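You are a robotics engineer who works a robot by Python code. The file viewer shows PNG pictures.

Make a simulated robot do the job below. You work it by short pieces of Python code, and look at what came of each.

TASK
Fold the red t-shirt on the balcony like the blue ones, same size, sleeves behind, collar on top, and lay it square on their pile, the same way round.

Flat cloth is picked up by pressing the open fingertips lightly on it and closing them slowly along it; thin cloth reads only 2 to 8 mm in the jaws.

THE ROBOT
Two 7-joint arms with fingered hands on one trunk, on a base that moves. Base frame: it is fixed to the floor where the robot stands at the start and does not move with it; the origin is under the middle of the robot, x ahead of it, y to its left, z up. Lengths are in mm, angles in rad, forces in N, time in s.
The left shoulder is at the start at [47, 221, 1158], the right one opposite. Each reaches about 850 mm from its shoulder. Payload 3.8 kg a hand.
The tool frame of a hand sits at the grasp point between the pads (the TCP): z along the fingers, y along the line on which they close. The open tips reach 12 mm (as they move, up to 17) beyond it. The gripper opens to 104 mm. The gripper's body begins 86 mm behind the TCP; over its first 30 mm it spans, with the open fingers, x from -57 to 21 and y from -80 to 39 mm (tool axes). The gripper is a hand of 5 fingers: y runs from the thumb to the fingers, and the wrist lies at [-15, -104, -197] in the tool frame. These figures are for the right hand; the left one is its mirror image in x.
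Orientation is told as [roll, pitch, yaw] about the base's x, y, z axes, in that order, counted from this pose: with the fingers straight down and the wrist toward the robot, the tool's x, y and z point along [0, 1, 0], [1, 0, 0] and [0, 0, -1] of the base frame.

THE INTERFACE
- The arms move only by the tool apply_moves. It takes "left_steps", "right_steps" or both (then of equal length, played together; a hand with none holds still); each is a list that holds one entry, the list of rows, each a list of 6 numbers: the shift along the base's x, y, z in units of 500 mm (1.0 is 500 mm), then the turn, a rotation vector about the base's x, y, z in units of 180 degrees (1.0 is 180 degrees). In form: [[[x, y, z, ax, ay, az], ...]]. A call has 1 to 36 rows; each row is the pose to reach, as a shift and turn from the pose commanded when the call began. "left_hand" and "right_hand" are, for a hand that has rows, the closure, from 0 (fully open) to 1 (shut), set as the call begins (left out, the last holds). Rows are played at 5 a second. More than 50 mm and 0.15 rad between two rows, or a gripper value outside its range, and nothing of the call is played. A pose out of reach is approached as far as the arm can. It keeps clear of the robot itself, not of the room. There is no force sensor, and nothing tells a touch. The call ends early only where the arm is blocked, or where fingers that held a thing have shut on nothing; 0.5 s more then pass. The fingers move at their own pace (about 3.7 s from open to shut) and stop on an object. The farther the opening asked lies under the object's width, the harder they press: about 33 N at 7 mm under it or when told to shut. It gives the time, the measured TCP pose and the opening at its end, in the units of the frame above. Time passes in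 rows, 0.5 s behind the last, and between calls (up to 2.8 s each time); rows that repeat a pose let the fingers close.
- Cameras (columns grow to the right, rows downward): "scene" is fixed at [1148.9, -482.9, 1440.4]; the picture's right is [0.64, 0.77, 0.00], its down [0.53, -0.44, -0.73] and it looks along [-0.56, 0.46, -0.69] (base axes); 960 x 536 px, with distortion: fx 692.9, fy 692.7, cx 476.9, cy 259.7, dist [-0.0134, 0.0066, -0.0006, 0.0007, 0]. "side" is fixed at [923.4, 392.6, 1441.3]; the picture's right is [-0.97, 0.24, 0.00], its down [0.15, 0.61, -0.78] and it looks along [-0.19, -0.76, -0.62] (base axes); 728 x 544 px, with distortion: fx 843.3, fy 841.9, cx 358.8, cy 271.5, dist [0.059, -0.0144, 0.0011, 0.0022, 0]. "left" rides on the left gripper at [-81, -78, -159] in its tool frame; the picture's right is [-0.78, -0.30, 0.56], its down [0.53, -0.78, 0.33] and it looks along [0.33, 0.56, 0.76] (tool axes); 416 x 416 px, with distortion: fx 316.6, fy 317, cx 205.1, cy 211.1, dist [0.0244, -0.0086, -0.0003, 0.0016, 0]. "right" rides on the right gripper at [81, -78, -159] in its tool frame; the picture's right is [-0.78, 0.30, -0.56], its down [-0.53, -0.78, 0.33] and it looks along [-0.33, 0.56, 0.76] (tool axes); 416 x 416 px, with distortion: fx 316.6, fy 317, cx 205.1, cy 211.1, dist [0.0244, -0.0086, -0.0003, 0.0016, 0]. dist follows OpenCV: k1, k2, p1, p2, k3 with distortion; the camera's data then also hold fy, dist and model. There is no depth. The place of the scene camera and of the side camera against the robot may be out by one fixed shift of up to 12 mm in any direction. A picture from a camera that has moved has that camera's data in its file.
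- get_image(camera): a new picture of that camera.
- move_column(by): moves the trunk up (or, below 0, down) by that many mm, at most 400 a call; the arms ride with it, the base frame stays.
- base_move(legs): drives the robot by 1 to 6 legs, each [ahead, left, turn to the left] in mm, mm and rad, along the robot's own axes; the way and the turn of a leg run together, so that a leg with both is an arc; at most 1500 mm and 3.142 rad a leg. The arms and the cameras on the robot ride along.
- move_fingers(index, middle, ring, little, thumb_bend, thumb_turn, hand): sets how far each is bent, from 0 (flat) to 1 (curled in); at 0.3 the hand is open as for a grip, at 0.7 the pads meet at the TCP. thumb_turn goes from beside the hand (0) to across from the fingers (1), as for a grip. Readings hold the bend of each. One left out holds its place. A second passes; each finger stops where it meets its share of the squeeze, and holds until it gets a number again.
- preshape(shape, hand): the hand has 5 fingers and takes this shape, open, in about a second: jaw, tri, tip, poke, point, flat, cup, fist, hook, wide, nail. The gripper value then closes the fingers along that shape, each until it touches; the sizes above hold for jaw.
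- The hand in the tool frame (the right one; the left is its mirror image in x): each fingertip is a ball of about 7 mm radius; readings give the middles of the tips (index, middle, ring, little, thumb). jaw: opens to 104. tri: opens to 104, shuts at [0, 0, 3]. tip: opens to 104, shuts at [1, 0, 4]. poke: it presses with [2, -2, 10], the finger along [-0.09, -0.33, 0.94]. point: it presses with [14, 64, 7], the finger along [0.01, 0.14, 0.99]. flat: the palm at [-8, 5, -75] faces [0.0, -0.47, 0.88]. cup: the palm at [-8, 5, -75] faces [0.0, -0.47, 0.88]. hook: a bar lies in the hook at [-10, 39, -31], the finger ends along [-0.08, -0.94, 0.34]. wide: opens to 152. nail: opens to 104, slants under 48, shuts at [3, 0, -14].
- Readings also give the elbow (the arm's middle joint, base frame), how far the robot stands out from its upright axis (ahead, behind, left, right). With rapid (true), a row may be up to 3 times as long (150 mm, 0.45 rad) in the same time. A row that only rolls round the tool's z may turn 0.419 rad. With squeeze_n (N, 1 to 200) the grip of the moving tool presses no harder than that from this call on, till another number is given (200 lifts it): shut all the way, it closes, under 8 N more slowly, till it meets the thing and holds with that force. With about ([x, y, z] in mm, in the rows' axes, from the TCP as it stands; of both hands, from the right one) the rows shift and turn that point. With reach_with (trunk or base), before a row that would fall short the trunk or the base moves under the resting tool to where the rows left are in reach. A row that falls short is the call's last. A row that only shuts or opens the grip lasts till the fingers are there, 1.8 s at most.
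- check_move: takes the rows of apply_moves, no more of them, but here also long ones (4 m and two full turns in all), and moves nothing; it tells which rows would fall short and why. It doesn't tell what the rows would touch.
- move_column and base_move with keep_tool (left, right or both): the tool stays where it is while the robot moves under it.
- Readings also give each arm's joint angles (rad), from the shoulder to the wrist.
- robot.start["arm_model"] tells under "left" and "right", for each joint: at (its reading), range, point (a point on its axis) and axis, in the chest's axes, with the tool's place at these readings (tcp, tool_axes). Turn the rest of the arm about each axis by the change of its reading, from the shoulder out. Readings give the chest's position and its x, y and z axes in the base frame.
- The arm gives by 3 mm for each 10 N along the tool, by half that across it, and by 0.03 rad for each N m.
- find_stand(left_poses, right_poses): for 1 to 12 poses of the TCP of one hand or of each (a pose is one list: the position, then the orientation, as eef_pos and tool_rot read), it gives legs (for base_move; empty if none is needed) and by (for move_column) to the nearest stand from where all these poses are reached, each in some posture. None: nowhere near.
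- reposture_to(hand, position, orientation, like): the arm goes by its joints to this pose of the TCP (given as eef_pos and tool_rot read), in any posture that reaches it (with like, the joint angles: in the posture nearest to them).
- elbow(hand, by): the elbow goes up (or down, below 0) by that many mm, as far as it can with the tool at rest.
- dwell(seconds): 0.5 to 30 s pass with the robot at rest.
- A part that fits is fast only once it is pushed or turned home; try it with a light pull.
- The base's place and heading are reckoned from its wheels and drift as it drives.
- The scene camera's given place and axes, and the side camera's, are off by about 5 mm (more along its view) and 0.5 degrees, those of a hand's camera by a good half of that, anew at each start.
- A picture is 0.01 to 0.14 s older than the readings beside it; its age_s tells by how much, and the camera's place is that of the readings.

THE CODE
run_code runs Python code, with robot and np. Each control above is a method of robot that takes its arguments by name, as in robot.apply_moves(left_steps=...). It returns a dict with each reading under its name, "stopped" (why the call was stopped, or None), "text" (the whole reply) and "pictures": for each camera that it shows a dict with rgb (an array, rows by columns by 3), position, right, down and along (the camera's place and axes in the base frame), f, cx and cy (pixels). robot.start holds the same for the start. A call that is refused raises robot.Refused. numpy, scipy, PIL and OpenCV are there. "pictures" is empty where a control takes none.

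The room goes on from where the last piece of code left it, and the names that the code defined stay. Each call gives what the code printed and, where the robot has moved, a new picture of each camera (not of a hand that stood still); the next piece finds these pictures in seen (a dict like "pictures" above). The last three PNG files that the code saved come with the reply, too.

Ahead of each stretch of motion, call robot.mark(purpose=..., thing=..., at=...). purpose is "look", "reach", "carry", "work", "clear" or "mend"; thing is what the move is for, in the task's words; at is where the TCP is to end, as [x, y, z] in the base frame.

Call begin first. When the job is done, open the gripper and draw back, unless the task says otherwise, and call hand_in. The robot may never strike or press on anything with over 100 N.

Request:
begin()

```text
The code runs in /workdir/runs/start0.
time: 0.0
left_eef_pos: [591.7, 119.7, 1021.1]
left_tool_rot: [0.0, 0.001, 0.005]
left_finger_gap: 103.7
left_shape: jaw
left_bend: [0.3, 0.3, 0.3, 0.3, 0.3, 0.97]
left_fingertips: [[-6.9, 58.0, 2.0], [11.5, 58.9, 4.1], [27.5, 59.7, -0.3], [42.5, 57.2, -19.4], [1.0, -58.6, 2.1]]
left_joint angles: [1.19, 0.471, -0.728, 1.707, 0.621, -1.71, 0.717]
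left_elbow: [293.0, 336.0, 1046.0]
right_eef_pos: [535.0, -251.6, 1094.8]
right_tool_rot: [-0.004, 0.007, -0.005]
right_finger_gap: 103.7
right_shape: jaw
right_bend: [0.3, 0.3, 0.3, 0.3, 0.3, 0.97]
right_fingertips: [[5.8, 57.7, 2.9], [-11.0, 58.6, 4.5], [-27.7, 59.3, 0.0], [-43.2, 57.3, -19.6], [0.0, -58.8, 1.2]]
right_joint angles: [1.114, 0.714, -0.374, 1.899, 0.82, -1.894, 0.52]
right_elbow: [252.0, -404.1, 1055.0]
trunk travel left (down, up): [-235.0, 221.0]
robot x, y, heading: [-0.5, 3.2, 0.001]
stands out: [670.0, 320.0, 410.0, 480.0]
chest position: [7.8, 0.1, 1163.0]
chest axes: [[0.9916, 0.0001, -0.1293], [0.0, 1.0, 0.0], [0.1293, 0.0, 0.9916]]
at 0 s; pictures: scene, right, left, side
```

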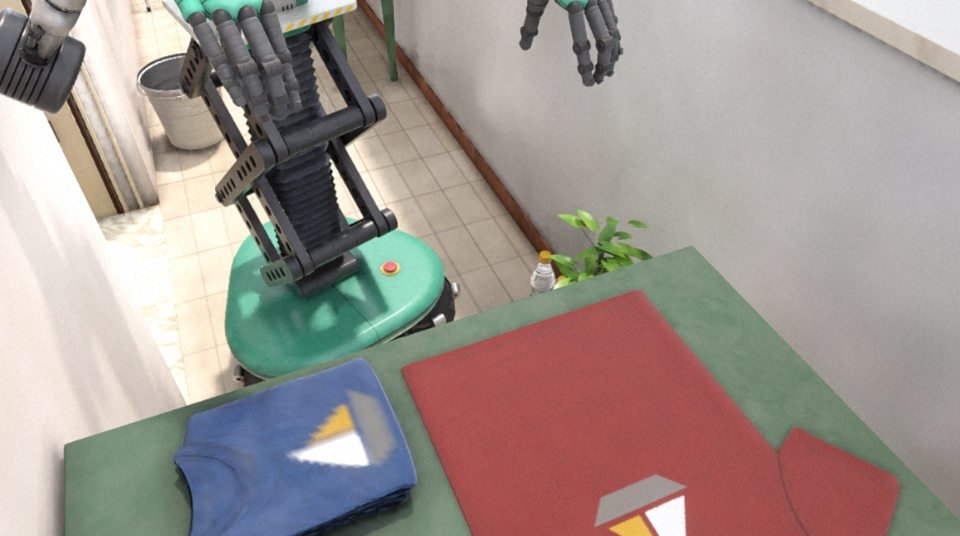

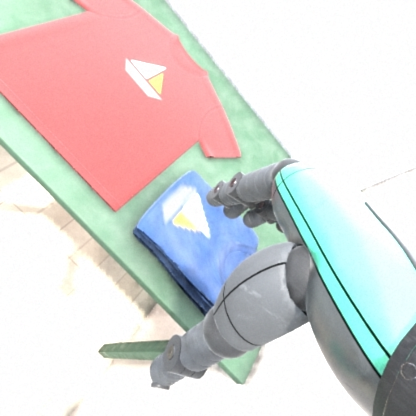

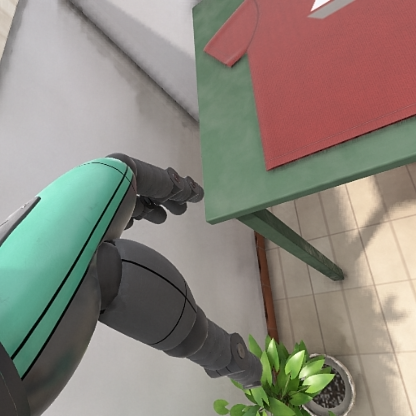

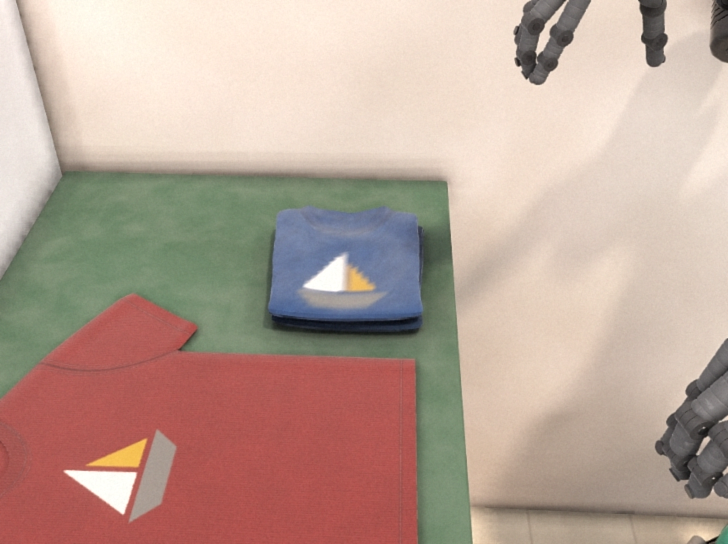

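```python
import numpy as np, cv2, json
from PIL import Image
print(robot.start.keys())
for k,v in robot.start['pictures'].items():
    print(k,{a:(b if a!='rgb' else b.shape) for a,b in v.items()})
    Image.fromarray(v['rgb']).resize((v['rgb'].shape[1]*2,v['rgb'].shape[0]*2),Image.LANCZOS).save(f's0_{k}.png')
print(json.dumps(robot.start['arm_model'],default=str))
print([m for m in dir(robot) if not m.startswith('_')])
```

```text
dict_keys(['stopped', 'text', 'time', 'left_eef_pos', 'left_tool_rot', 'left_finger_gap', 'left_shape', 'left_bend', 'left_fingertips', 'left_joint angles', 'left_elbow', 'right_eef_pos', 'right_tool_rot', 'right_finger_gap', 'right_shape', 'right_bend', 'right_fingertips', 'right_joint angles', 'right_elbow', 'trunk travel left (down, up)', 'robot x, y, heading', 'stands out', 'chest position', 'chest axes', 'pictures', 'arm_model'])
scene {'position': array([1148.9, -482.9, 1440.4]), 'right': array([0.6389, 0.7693, 0.    ]), 'down': array([ 0.5293, -0.4396, -0.7257]), 'along': array([-0.5583,  0.4636, -0.6881]), 'f': 692.9, 'cx': 476.9, 'cy': 259.7, 'fy': 692.7, 'dist': array([-0.0134,  0.0066, -0.0006,  0.0007,  0.    ]), 'model': 'radial', 'age_s': 0.11, 'rgb': (536, 960, 3)}
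right {'position': array([ 458.4, -169.4, 1253.7]), 'right': array([ 0.2964, -0.7766,  0.5558]), 'down': array([-0.7813, -0.5319, -0.3266]), 'along': array([ 0.5493, -0.3374, -0.7645]), 'f': 316.6, 'cx': 205.1, 'cy': 211.1, 'fy': 317.0, 'dist': array([ 0.0244, -0.0086, -0.0003,  0.0016,  0.    ]), 'model': 'radial', 'age_s': 0.103, 'rgb': (416, 416, 3)}
left {'position': array([ 514.6,   38.9, 1179.9]), 'right': array([-0.2917, -0.7768, -0.5581]), 'down': array([-0.7801,  0.5309, -0.331 ]), 'along': array([ 0.5534,  0.3389, -0.7609]), 'f': 316.6, 'cx': 205.1, 'cy': 211.1, 'fy': 317.0, 'dist': array([ 0.0244, -0.0086, -0.0003,  0.0016,  0.    ]), 'model': 'radial', 'age_s': 0.102, 'rgb': (416, 416, 3)}
side {'position': array([ 923.4,  392.6, 1441.3]), 'right': array([-0.9695,  0.245 ,  0.    ]), 'down': array([ 0.153 ,  0.6056, -0.7809]), 'along': array([-0.1913, -0.7571, -0.6246]), 'f': 843.3, 'cx': 358.8, 'cy': 271.5, 'fy': 841.9, 'dist': array([ 0.059 , -0.0144,  0.0011,  0.0022,  0.    ]), 'model': 'radial', 'age_s': 0.116, 'rgb': (544, 728, 3)}
{"left": {"at": [1.19066, 0.47037, -0.7271, 1.70763, 0.62186, -1.71095, 0.71803], "range": [[-1.15192, 2.96706], [-0.40143, 2.56563], [-2.56563, 2.56563], [0.03491, 2.51327], [-2.86234, 2.86234], [-2.00713, 2.00713], [-3.00197, 3.00197]], "point": [[39.6, 152.1, 0.2], [39.6, 221.1, 0.2], [112.2, 260.8, -28.7], [297.9, 336.0, -79.1], [370.4, 278.8, -21.2], [468.2, 134.1, 117.5], [506.7, 134.2, 78.2]], "axis": [[0.0, -1.0, 0.0], [0.3708, 0.0, 0.9287], [-0.8278, -0.4533, 0.3305], [0.068, -0.666, -0.7429], [-0.4387, 0.6488, -0.6218], [-0.4667, -0.7558, -0.4593], [-0.6991, -0.0028, 0.715]], "slides": [false, false, false, false, false, false, false], "tcp": [597.2, 119.5, -64.7], "tool_axes": [[-0.005, 1.0, -0.0009], [0.9918, 0.005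, 0.1281], [0.1281, -0.0002, -0.9918]]}, "right": {"at": [1.11317, 0.71471, -0.37298, 1.89909, 0.82048, -1.89403, 0.52081], "range": [[-1.15192, 2.96706], [-0.40143, 2.56563], [-2.56563, 2.56563], [0.03491, 2.51327], [-2.86234, 2.86234], [-2.00713, 2.00713], [-3.00197, 3.00197]], "point": [[39.6, -152.0, 0.2], [39.6, -221.1, 0.2], [99.0, -278.5, -29.0], [256.0, -404.3, -75.6], [320.2, -370.5, 5.9], [403.5, -265.3, 184.0], [441.7, -265.6, 144.4]], "axis": [[0.0, -1.0, 0.0], [-0.4416, 0.0, -0.8972], [0.6777, -0.6553, -0.3335], [-0.3867, -0.7034, 0.5964], [0.3736, 0.4718, 0.7987], [0.3531, -0.8685, 0.3479], [0.6947, -0.0057, -0.7193]], "slides": [false, false, false, false, false, false, false], "tcp": [531.3, -251.5, 0.9], "tool_axes": [[0.0055, 1.0, -0.0026], [0.9925, -0.0051, 0.122], [0.1219, -0.0032, -0.9925]]}}
['Refused', 'start']
at 0 s; pictures: s0_right.png, s0_left.png, s0_side.png
```

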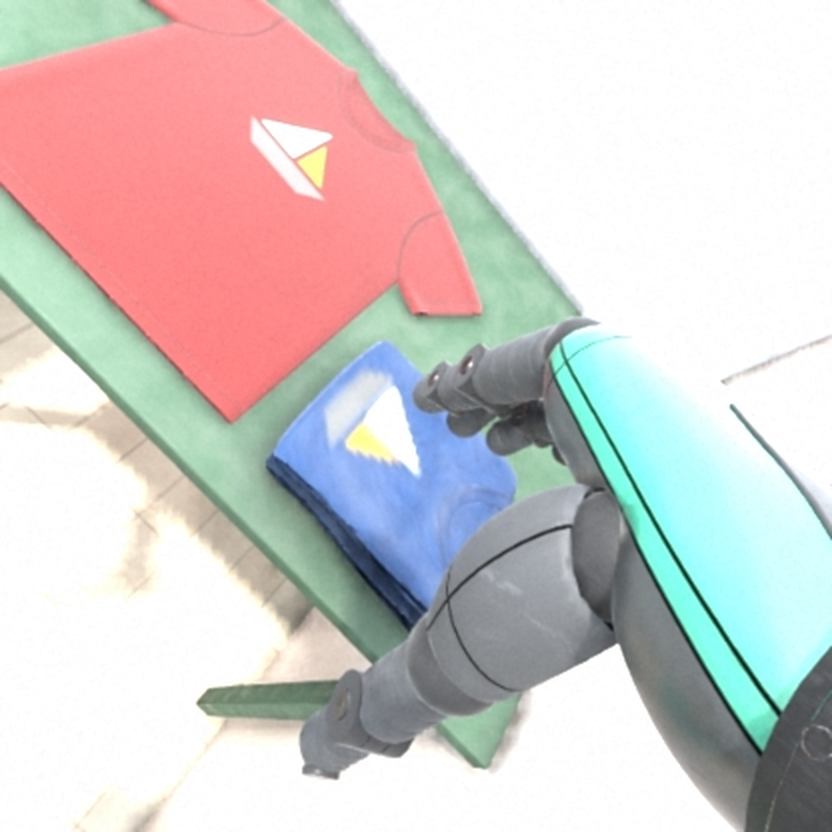

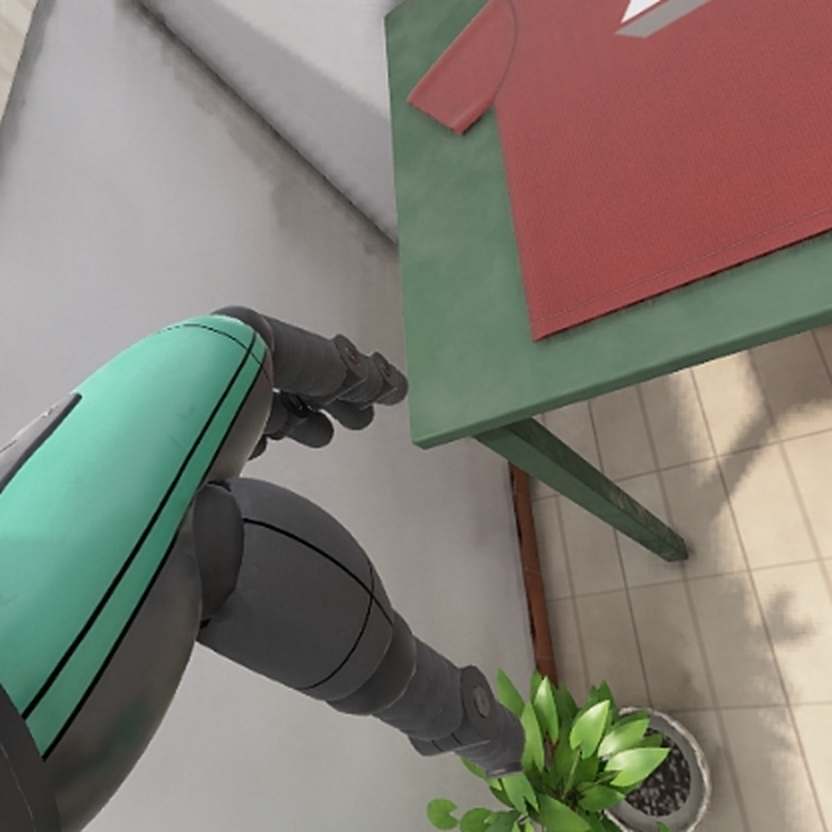

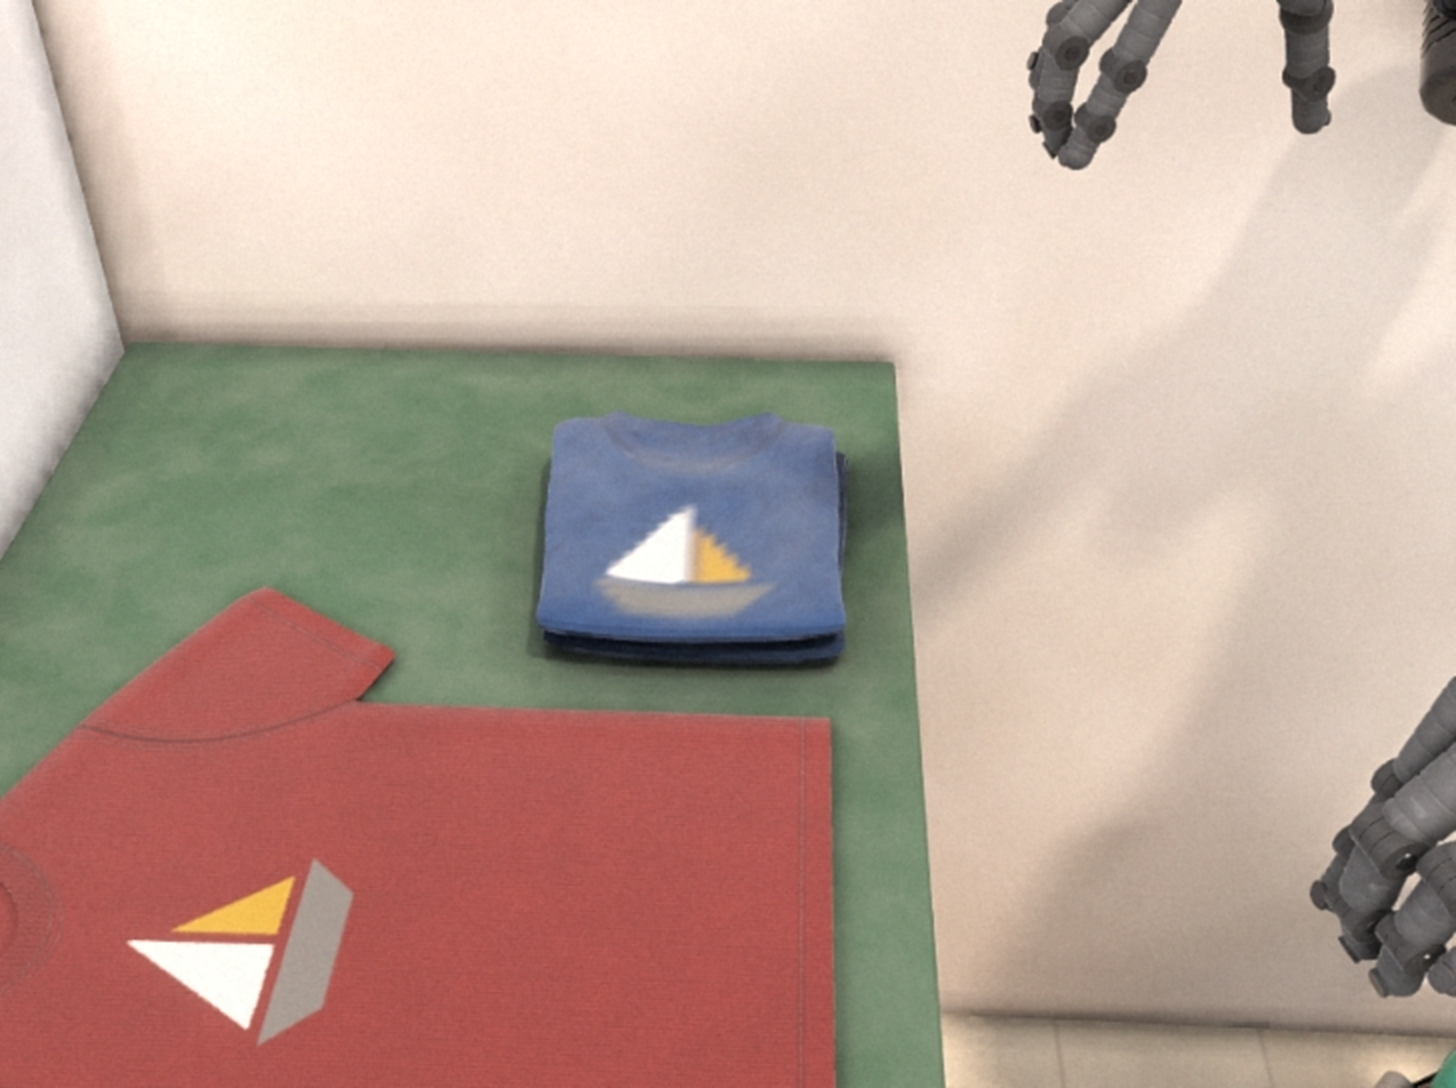

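View /workdir/runs/start0/s0_scene.png

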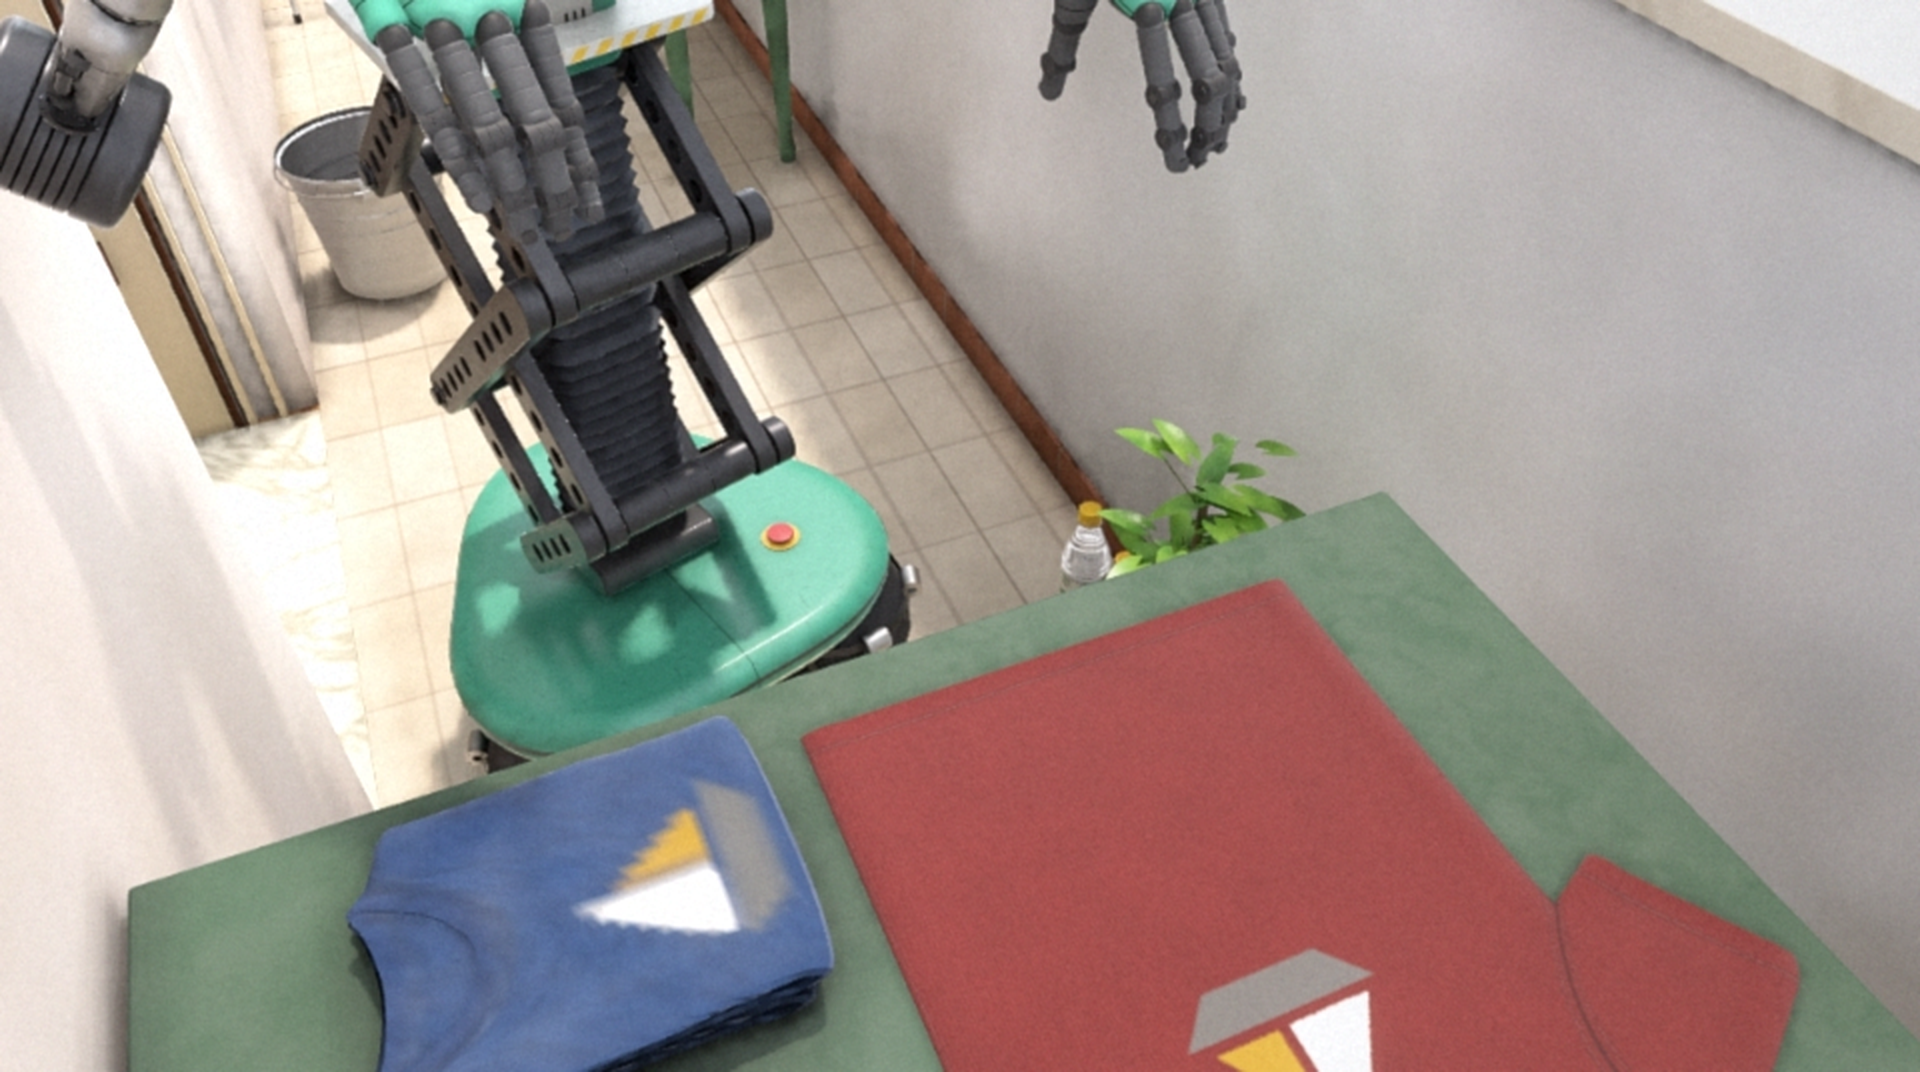

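```python
def camK(c):
    return np.array([[c['f'],0,c['cx']],[0,c.get('fy',c['f']),c['cy']],[0,0,1.]]), np.array(c.get('dist',np.zeros(5)),float)
def camR(c): return np.array([c['right'],c['down'],c['along']],float)
def ray(c,uv):
    K,d=camK(c)
    p=cv2.undistortPoints(np.array([[uv]],float),K,d)[0,0]
    v=camR(c).T@np.array([p[0],p[1],1.]); return np.array(c['position'],float), v/np.linalg.norm(v)
def proj(c,P):
    K,d=camK(c); P=np.atleast_2d(np.array(P,float))
    Q=(P-np.array(c['position']))@camR(c).T
    x=Q[:,0]/Q[:,2]; y=Q[:,1]/Q[:,2]; r2=x*x+y*y
    k=1+d[0]*r2+d[1]*r2*r2
    xd=x*k+2*d[2]*x*y+d[3]*(r2+2*x*x); yd=y*k+d[2]*(r2+2*y*y)+2*d[3]*x*y
    uv=np.stack([K[0,0]*xd+K[0,2],K[1,1]*yd+K[1,2]],1)
    uv[(Q[:,2]<=1)|(r2>1.6)]=-1000
    return uv
def onz(c,uv,z):
    o,v=ray(c,uv); return o+v*(z-o[2])/v[2]
def tri(obs):
    A=np.zeros((3,3));b=np.zeros(3);rs=[]
    for c,uv in obs:
        o,v=ray(c,uv);M=np.eye(3)-np.outer(v,v);A+=M;b+=M@o;rs.append((o,v))
    P=np.linalg.solve(A,b)
    return P,[float(np.linalg.norm(np.cross(P-o,v))) for o,v in rs]
np.set_printoptions(precision=1,suppress=True)
S0=robot.start['pictures']
def h(u,v,s=2): return ((u+.5)/s-.5,(v+.5)/s-.5)
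pts={'hemR':dict(scene=(803,739),side=(829,717),right=(232,422)),
'hemL':dict(scene=(1281,579),left=(534,341)),
'tabR':dict(scene=(129,889),side=(893,363)),
'tabL':dict(scene=(1385,491),left=(412,441)),
'sailW':dict(scene=(1368,991),side=(249,1029),right=(262,120),left=(620,22)),
'hullL':dict(scene=(1372,973),side=(258,1046),left=(615,33),right=(251,117)),
'hullR':dict(scene=(1189,1054),side=(314,858),right=(324,200)),
'slvL1':dict(scene=(1592,854),left=(461,134)),
'slvL2':dict(scene=(1800,960),left=(407,100)),
'slvR1':dict(side=(396,653),right=(412,315)),
'slvR2':dict(side=(267,587),right=(482,314)),
'bl_tip':dict(scene=(578,911),side=(693,506),right=(419,475)),
'bl_w':dict(scene=(739,931),side=(606,576),right=(395,385)),
'bl_y':dict(scene=(688,808),side=(752,578),right=(345,443)),
'bl_c1':dict(scene=(724,716),side=(844,628),right=(272,455)),
'bl_c2':dict(scene=(832,966),side=(538,622),right=(384,341)),
'bl_col':dict(scene=(348,914),side=(771,413)),
'bl_sh':dict(scene=(385,831),side=(833,430)),
}
for k,o in pts.items():
    P,e=tri([(S0[c],h(*uv)) for c,uv in o.items()]); print(k,P,np.round(e,1))
```

```text
hemR [ 700.9 -231.6  785.2] [3.8 5.5 5.1]
hemL [798.   93.3 783.6] [3.6 3.6]
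tabR [ 553.2 -569.   786.2] [2.5 2.5]
tabL [786.2 218.  781.6] [2.9 2.9]
sailW [1015.9 -102.5  783.3] [ 2.4  8.5 11.5 11.2]
hullL [1011.1  -93.3  782.2] [ 2.8  8.5  9.7 11.9]
hullR [ 979.2 -199.7  782. ] [5.8 7.8 8.5]
slvL1 [1046.5   60.1  784.3] [1.7 1.7]
slvL2 [1151.1   87.8  782.8] [2.1 2.1]
slvR1 [ 922.7 -342.1  782.1] [8.7 8.7]
slvR2 [ 992.3 -421.1  781.4] [8.4 8.4]
bl_tip [ 738.  -393.5  815.5] [3.3 7.4 6.6]
bl_w [ 802.3 -337.8  819.2] [2.9 6.8 6.3]
bl_y [ 722.  -317.3  818.1] [3.  6.5 5.9]
bl_c1 [ 680.4 -267.7  814.8] [2.2 6.4 6.2]
bl_c2 [ 844.5 -313.   813.3] [3.6 8.3 7.9]
bl_col [ 668.3 -483.5  818.8] [2.6 2.6]
bl_sh [ 636.8 -449.1  823.2] [2.4 2.4]
at 0 s; pictures: none, as the robot has not moved
```

```python
from scipy.optimize import least_squares
from scipy.spatial.transform import Rotation as Rot
R0=np.array([[0,1,0],[1,0,0],[0,0,-1.]]).T
def toolR(rpy): return Rot.from_euler('xyz',rpy).as_matrix()@R0
def tips(r,hand):
    return np.array(r[hand+'_eef_pos'])+np.array(r[hand+'_fingertips'])@toolR(r[hand+'_tool_rot']).T
for cn in ['scene','side']:
    im=cv2.resize(S0[cn]['rgb'],None,fx=4,fy=4,interpolation=cv2.INTER_CUBIC)
    for hd in ['left','right']:
        uv=proj(S0[cn],tips(robot.start,hd)); print(cn,hd,uv.tolist())
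        for p in uv: cv2.circle(im,(int(p[0]*4+1.5),int(p[1]*4+1.5)),4,(255,0,0),-1)
    if cn=='scene': Image.fromarray(im[0:600,700:2600]).save('a.png')
    else: Image.fromarray(np.hstack([im[0:900,1950:2912],im[1276:2176,2400:]])).save('b.png')
def ortho(c,z,x0=500,x1=1400,y0=-800,y1=300,s=1.):
    xs=np.arange(x1,x0,-1/s); ys=np.arange(y1,y0,-1/s)
    X,Y=np.meshgrid(xs,ys,indexing='ij')
    uv=proj(c,np.stack([X.ravel(),Y.ravel(),np.full(X.size,z)],1)).astype(np.float32)
    return cv2.remap(c['rgb'],uv[:,0].reshape(X.shape),uv[:,1].reshape(X.shape),cv2.INTER_CUBIC)
o=[ortho(S0[c],783,s=.8) for c in ['scene','side','left','right']]
Image.fromarray(np.vstack([np.hstack(o[:2]),np.hstack(o[2:])])).save('c.png')
```

```text
scene left [[591.3323789567456, 79.06723073677267], [601.9434290686662, 76.11597358819017], [611.6584251669339, 69.04484632477772], [620.4195356729101, 50.3341363690821], [530.5257128892222, 43.408206315582504]]
scene right [[295.53967472201055, 107.51291681444204], [280.42181601699906, 115.31329223212569], [263.64503755333357, 117.51345624692158], [242.47017428944773, 103.60383790523244], [235.8999159565835, 61.818985704094814]]
side left [[677.7389775131462, 463.30870461554764], [692.3993039513932, 489.807271226715], [708.4509823406777, 507.5897444829482], [736.8015084108733, 508.0734317145598], [853.1647156952445, 438.1298004506496]]
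side right [[540.8641875534175, 89.8974478467695], [532.3476960040592, 83.44685667661551], [525.1757431396513, 71.16346945801806], [523.3422643534439, 44.09049692351738], [656.8146737727113, 69.97664692638685]]
at 0 s; pictures: a.png, b.png, c.png
```

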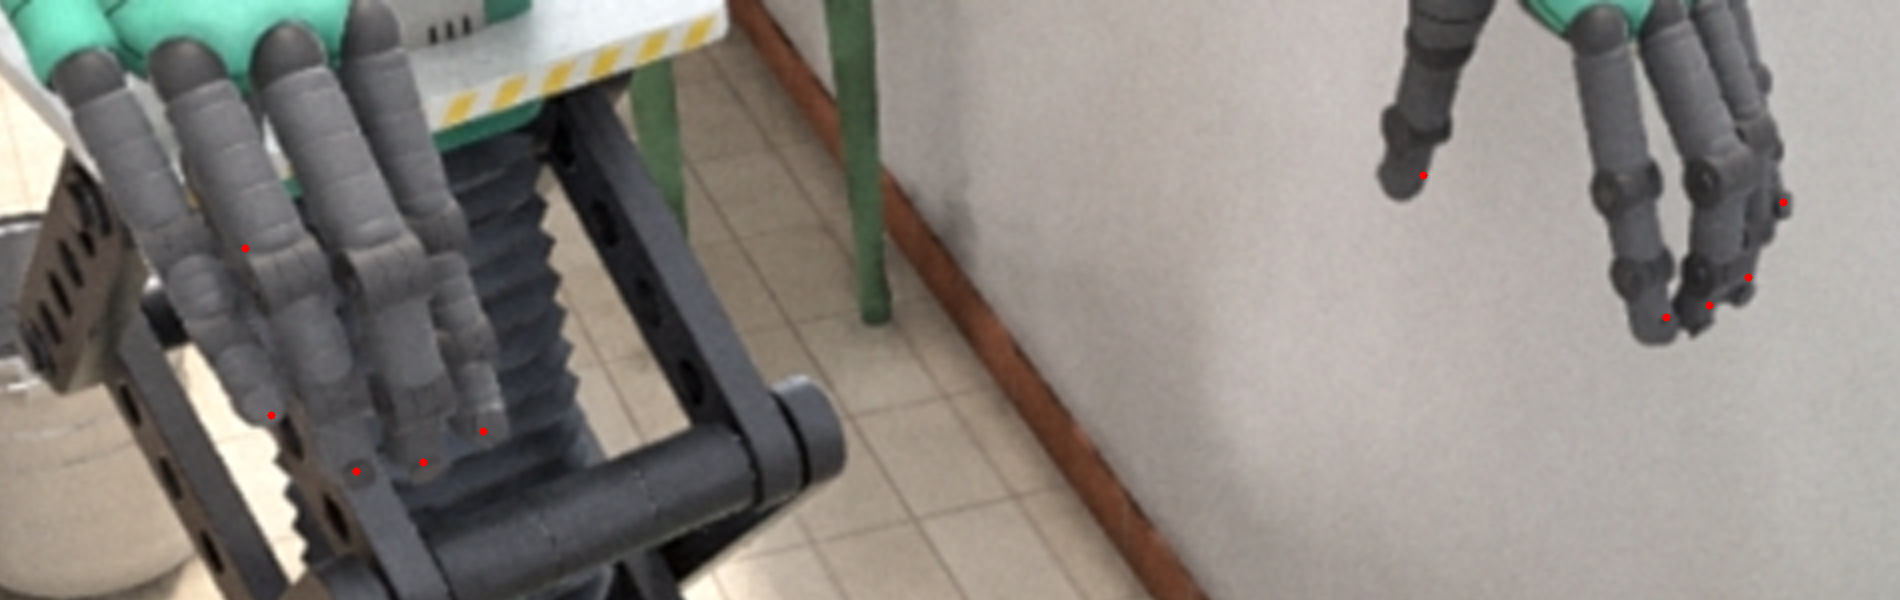

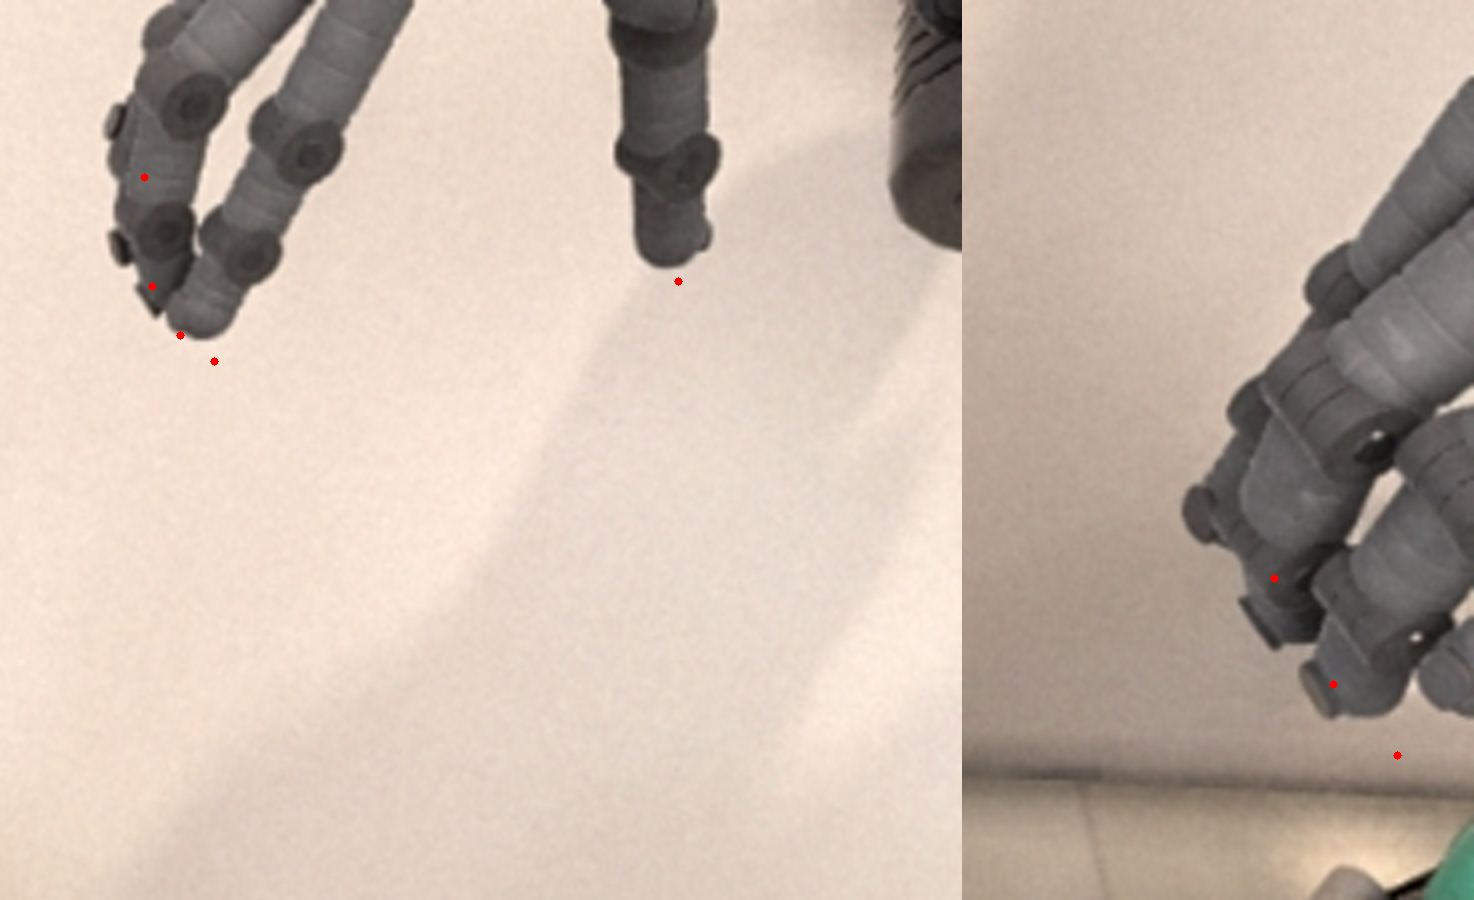

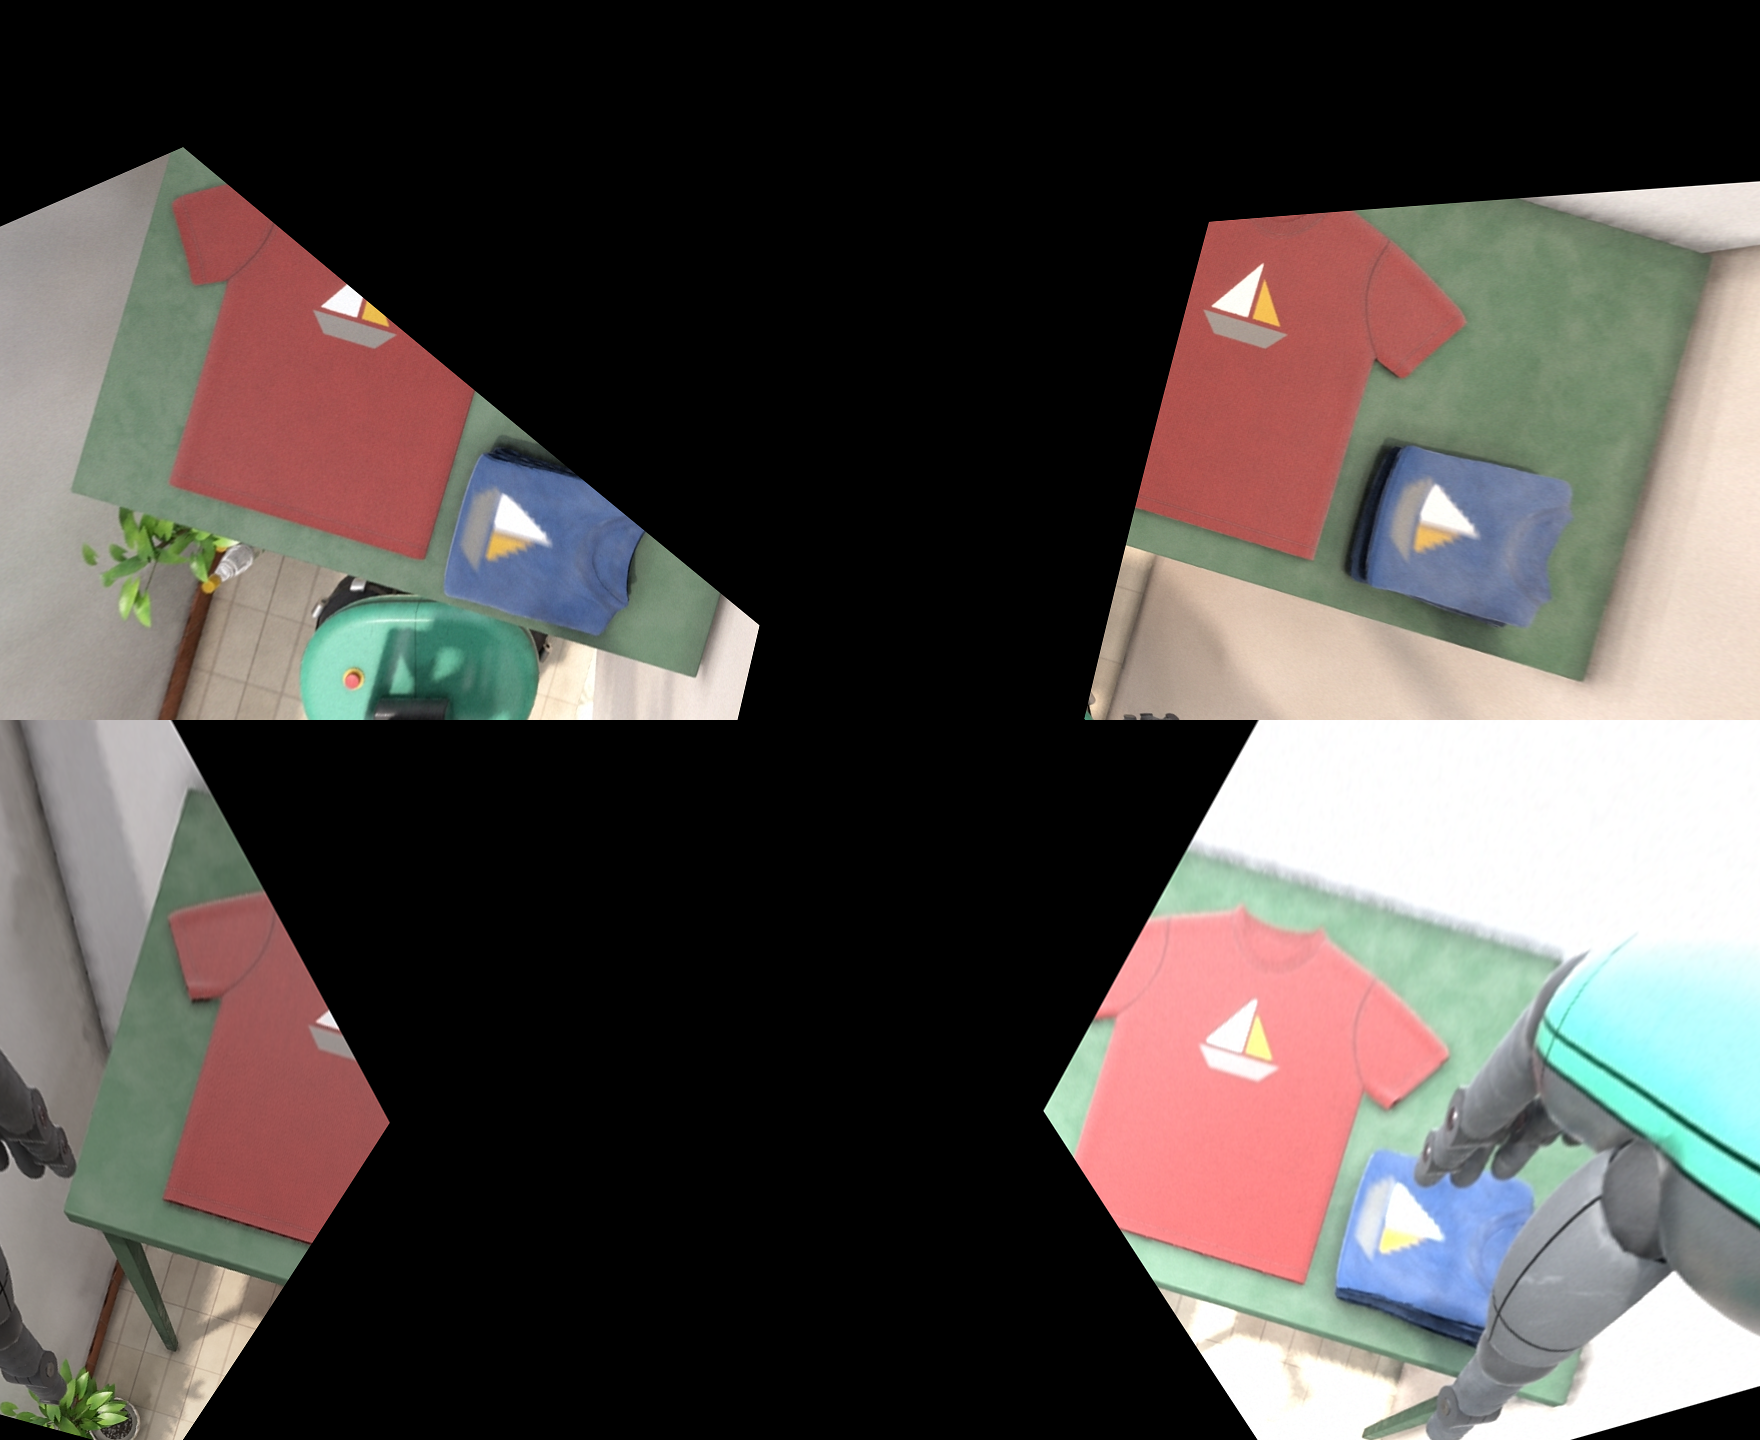

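```python
TL=tips(robot.start,'left');TR=tips(robot.start,'right')
known=[('scene','L',TL[4],(525.1,43.9)),('scene','L',TL[0],(587.9,79.9)),('scene','R',TR[0],(294,105)),
       ('side','R',TR[4],(653.9,58.9)),('side','R',TR[0],(537.4,76.4)),('side','L',TL[1],(681,472.4)),('side','L',TL[2],(701,488.6)),('side','L',TL[3],(721.6,487))]
names=['scene','side','left','right']
def adj(c,p):
    c=dict(c); R=Rot.from_rotvec(p[3:6]).as_matrix()
    c['position']=np.array(c['position'])+p[:3]
    for k in ['right','down','along']: c[k]=R@np.array(c[k])
    return c
pk=list(pts); P0=np.array([tri([(S0[c],h(*uv)) for c,uv in pts[k].items()])[0] for k in pk])
def res(x):
    cams={n:adj(S0[n],x[6*i:6*i+6]) for i,n in enumerate(names)}
    sh=x[24:27]; zt=x[27]; dL=x[28:31]; dR=x[31:34]; P=x[34:].reshape(-1,3)
    r=[]
    for i,n in enumerate(names):
        if i<2: r+=list((x[6*i:6*i+3]-sh)/4)+list(x[6*i+3:6*i+6]/0.006)
        else: r+=list((x[6*i:6*i+3]-(dL if n=='left' else dR))/2.)+list(x[6*i+3:6*i+6]/0.006)
    r+=list(sh/6)+list(dL/2.2)+list(dR/2.2)
    for k,p in zip(pk,P):
        for c,uv in pts[k].items(): r+=list((proj(cams[c],p)[0]-h(*uv))/(1.5 if k.startswith('bl') else 0.6))
        if k.startswith('tab'): r.append((p[2]-zt)/0.5)
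        elif not k.startswith('bl'): r.append((p[2]-zt-3)/1.5)
    for c,hd,p,uv in known: r+=list((proj(cams[c],p+(dL if hd=='L' else dR))[0]-uv)/2)
    return np.array(r)
x0=np.r_[np.zeros(27),781,np.zeros(6),P0.ravel()]
sol=least_squares(res,x0,x_scale='jac'); x=sol.x
print(sol.cost,len(sol.fun)); 
for i,n in enumerate(names): print(n,x[6*i:6*i+3],np.degrees(x[6*i+3:6*i+6]).round(2).tolist())
print('shift',x[24:27],'zt',x[27],'dL',x[28:31],'dR',x[31:34])
cov=np.linalg.inv(sol.jac.T@sol.jac); print('sd zt',cov[27,27]**.5)
PT={k:p for k,p in zip(pk,x[34:].reshape(-1,3))}
for k in PT: print(k,PT[k])
CORR={n:x[6*i:6*i+6].copy() for i,n in enumerate(names)}
C0={n:adj(S0[n],CORR[n]) for n in names}
ZT=x[27]
# table frame: origin near-right corner; u away from the robot, v to the left
ev=PT['tabL'][:2]-PT['tabR'][:2]; print('width',np.linalg.norm(ev)); ev/=np.linalg.norm(ev); eu=np.array([ev[1],-ev[0]]); O=PT['tabR'][:2].copy()
TH=np.arctan2(eu[1],eu[0]); print('angle',TH,np.degrees(TH))
def T2B(u,v,z): return np.r_[O+u*eu+v*ev,z]
def B2T(P): P=np.array(P,float); return np.array([(P[:2]-O)@eu,(P[:2]-O)@ev,P[2]])
for k in PT: print(k,B2T(PT[k]))
print('robot',B2T([0,0,0]))
def orthoT(c,z,u0=-100,u1=620,v0=-60,v1=900,s=1.5,grid=True,step=50):
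    us=u1-np.arange(int((u1-u0)*s))/s; vs=v1-np.arange(int((v1-v0)*s))/s
    U,V=np.meshgrid(us,vs,indexing='ij')
    XY=O+U.ravel()[:,None]*eu+V.ravel()[:,None]*ev
    uv=proj(c,np.c_[XY,np.full(U.size,z)]).astype(np.float32)
    im=cv2.remap(c['rgb'],uv[:,0].reshape(U.shape),uv[:,1].reshape(U.shape),cv2.INTER_CUBIC)
    return gridT(im,u0,u1,v0,v1,s,step) if grid else im
def gridT(im,u0,u1,v0,v1,s,step=50):
    im=im.copy(); ov=im.copy()
    for u in range(int(np.ceil(u0/step))*step,int(u1),step):
        y=int(round((u1-u)*s)); cv2.line(ov,(0,y),(im.shape[1],y),(255,255,0),1); cv2.putText(im,str(u),(2,y-2),0,.45,(0,255,255),1); cv2.putText(ov,str(u),(2,y-2),0,.45,(0,255,255),1)
    for v in range(int(np.ceil(v0/step))*step,int(v1),step):
        xx=int(round((v1-v)*s)); cv2.line(ov,(xx,0),(xx,im.shape[0]),(255,255,0),1); cv2.putText(im,str(v),(xx+2,12),0,.45,(0,255,255),1); cv2.putText(ov,str(v),(xx+2,12),0,.45,(0,255,255),1)
    return cv2.addWeighted(im,.7,ov,.3,0)
ims=[orthoT(C0[n],ZT+3,grid=False) for n in ['side','scene','left','right']]
m=ims[0].copy()
for i in ims[1:]:
    e=cv2.dilate((m.sum(2)==0).astype(np.uint8),np.ones((5,5)))>0; m[e]=i[e]
Image.fromarray(gridT(m,-100,620,-60,900,1.5)).save('a.png')
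Image.fromarray(orthoT(C0['right'],ZT+3)).save('b.png')
Image.fromarray(np.hstack([orthoT(C0[n],818,0,300,30,360,2.5,step=20) for n in ['scene','side']])).save('c.png')
```

```text
23.939897376198314 154
scene [-3.7  5.3 -8.9] [0.08, 0.28, -0.2]
side [-3.   6.4 -6.7] [0.14, 0.02, 0.1]
left [-2.1 -3.9 -1.4] [0.09, 0.18, -0.22]
right [-1.5  3.2  5. ] [0.17, -0.56, 0.25]
shift [-2.8  4.8 -6.4] zt 781.1097501846779 dL [-0.3 -3.  -1.3] dR [0.6 2.4 2.2]
sd zt 2.634246936524202
hemR [ 702.  -224.3  784.6]
hemL [795.8  91.2 783.8]
tabR [ 550.5 -559.9  781.1]
tabL [784.6 215.8 781.1]
sailW [1013.6  -98.6  783.9]
hullL [1009.2  -89.3  783.2]
hullR [ 978.9 -192.1  784.2]
slvL1 [1042.1   57.3  784.7]
slvL2 [1145.4   83.6  783.6]
slvR1 [ 924.7 -332.4  784.7]
slvR2 [ 993.3 -410.1  784.6]
bl_tip [ 739.3 -385.8  816. ]
bl_w [ 803.  -330.6  819.6]
bl_y [ 723.  -310.3  817.7]
bl_c1 [ 681.9 -260.8  814.3]
bl_c2 [ 845.4 -305.6  814.8]
bl_col [ 665.  -475.2  812.7]
bl_sh [ 633.6 -440.8  817.2]
width 810.2438132879641
angle -0.29306470464648865 -16.791370700491807
hemR [ 48.1 365.  784.6]
hemL [ 46.6 694.2 783.8]
tabR [  0.    0.  781.1]
tabL [  0.  810.2 781.1]
sailW [310.1 575.4 783.9]
hullL [303.2 583.1 783.2]
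hullR [303.8 475.9 784.2]
slvL1 [292.3 732.9 784.7]
slvL2 [383.6 787.9 783.6]
slvR1 [292.5 325.9 784.7]
slvR2 [380.6 271.3 784.6]
bl_tip [130.4 221.2 816. ]
bl_w [175.4 292.5 819.6]
bl_y [ 93.  288.8 817.7]
bl_c1 [ 39.3 324.3 814.3]
bl_c2 [208.8 328.7 814.8]
bl_col [ 85.1 114.2 812.7]
bl_sh [ 45.1 138.1 817.2]
robot [-688.8  377.     0. ]
at 0 s; pictures: a.png, b.png, c.png
```

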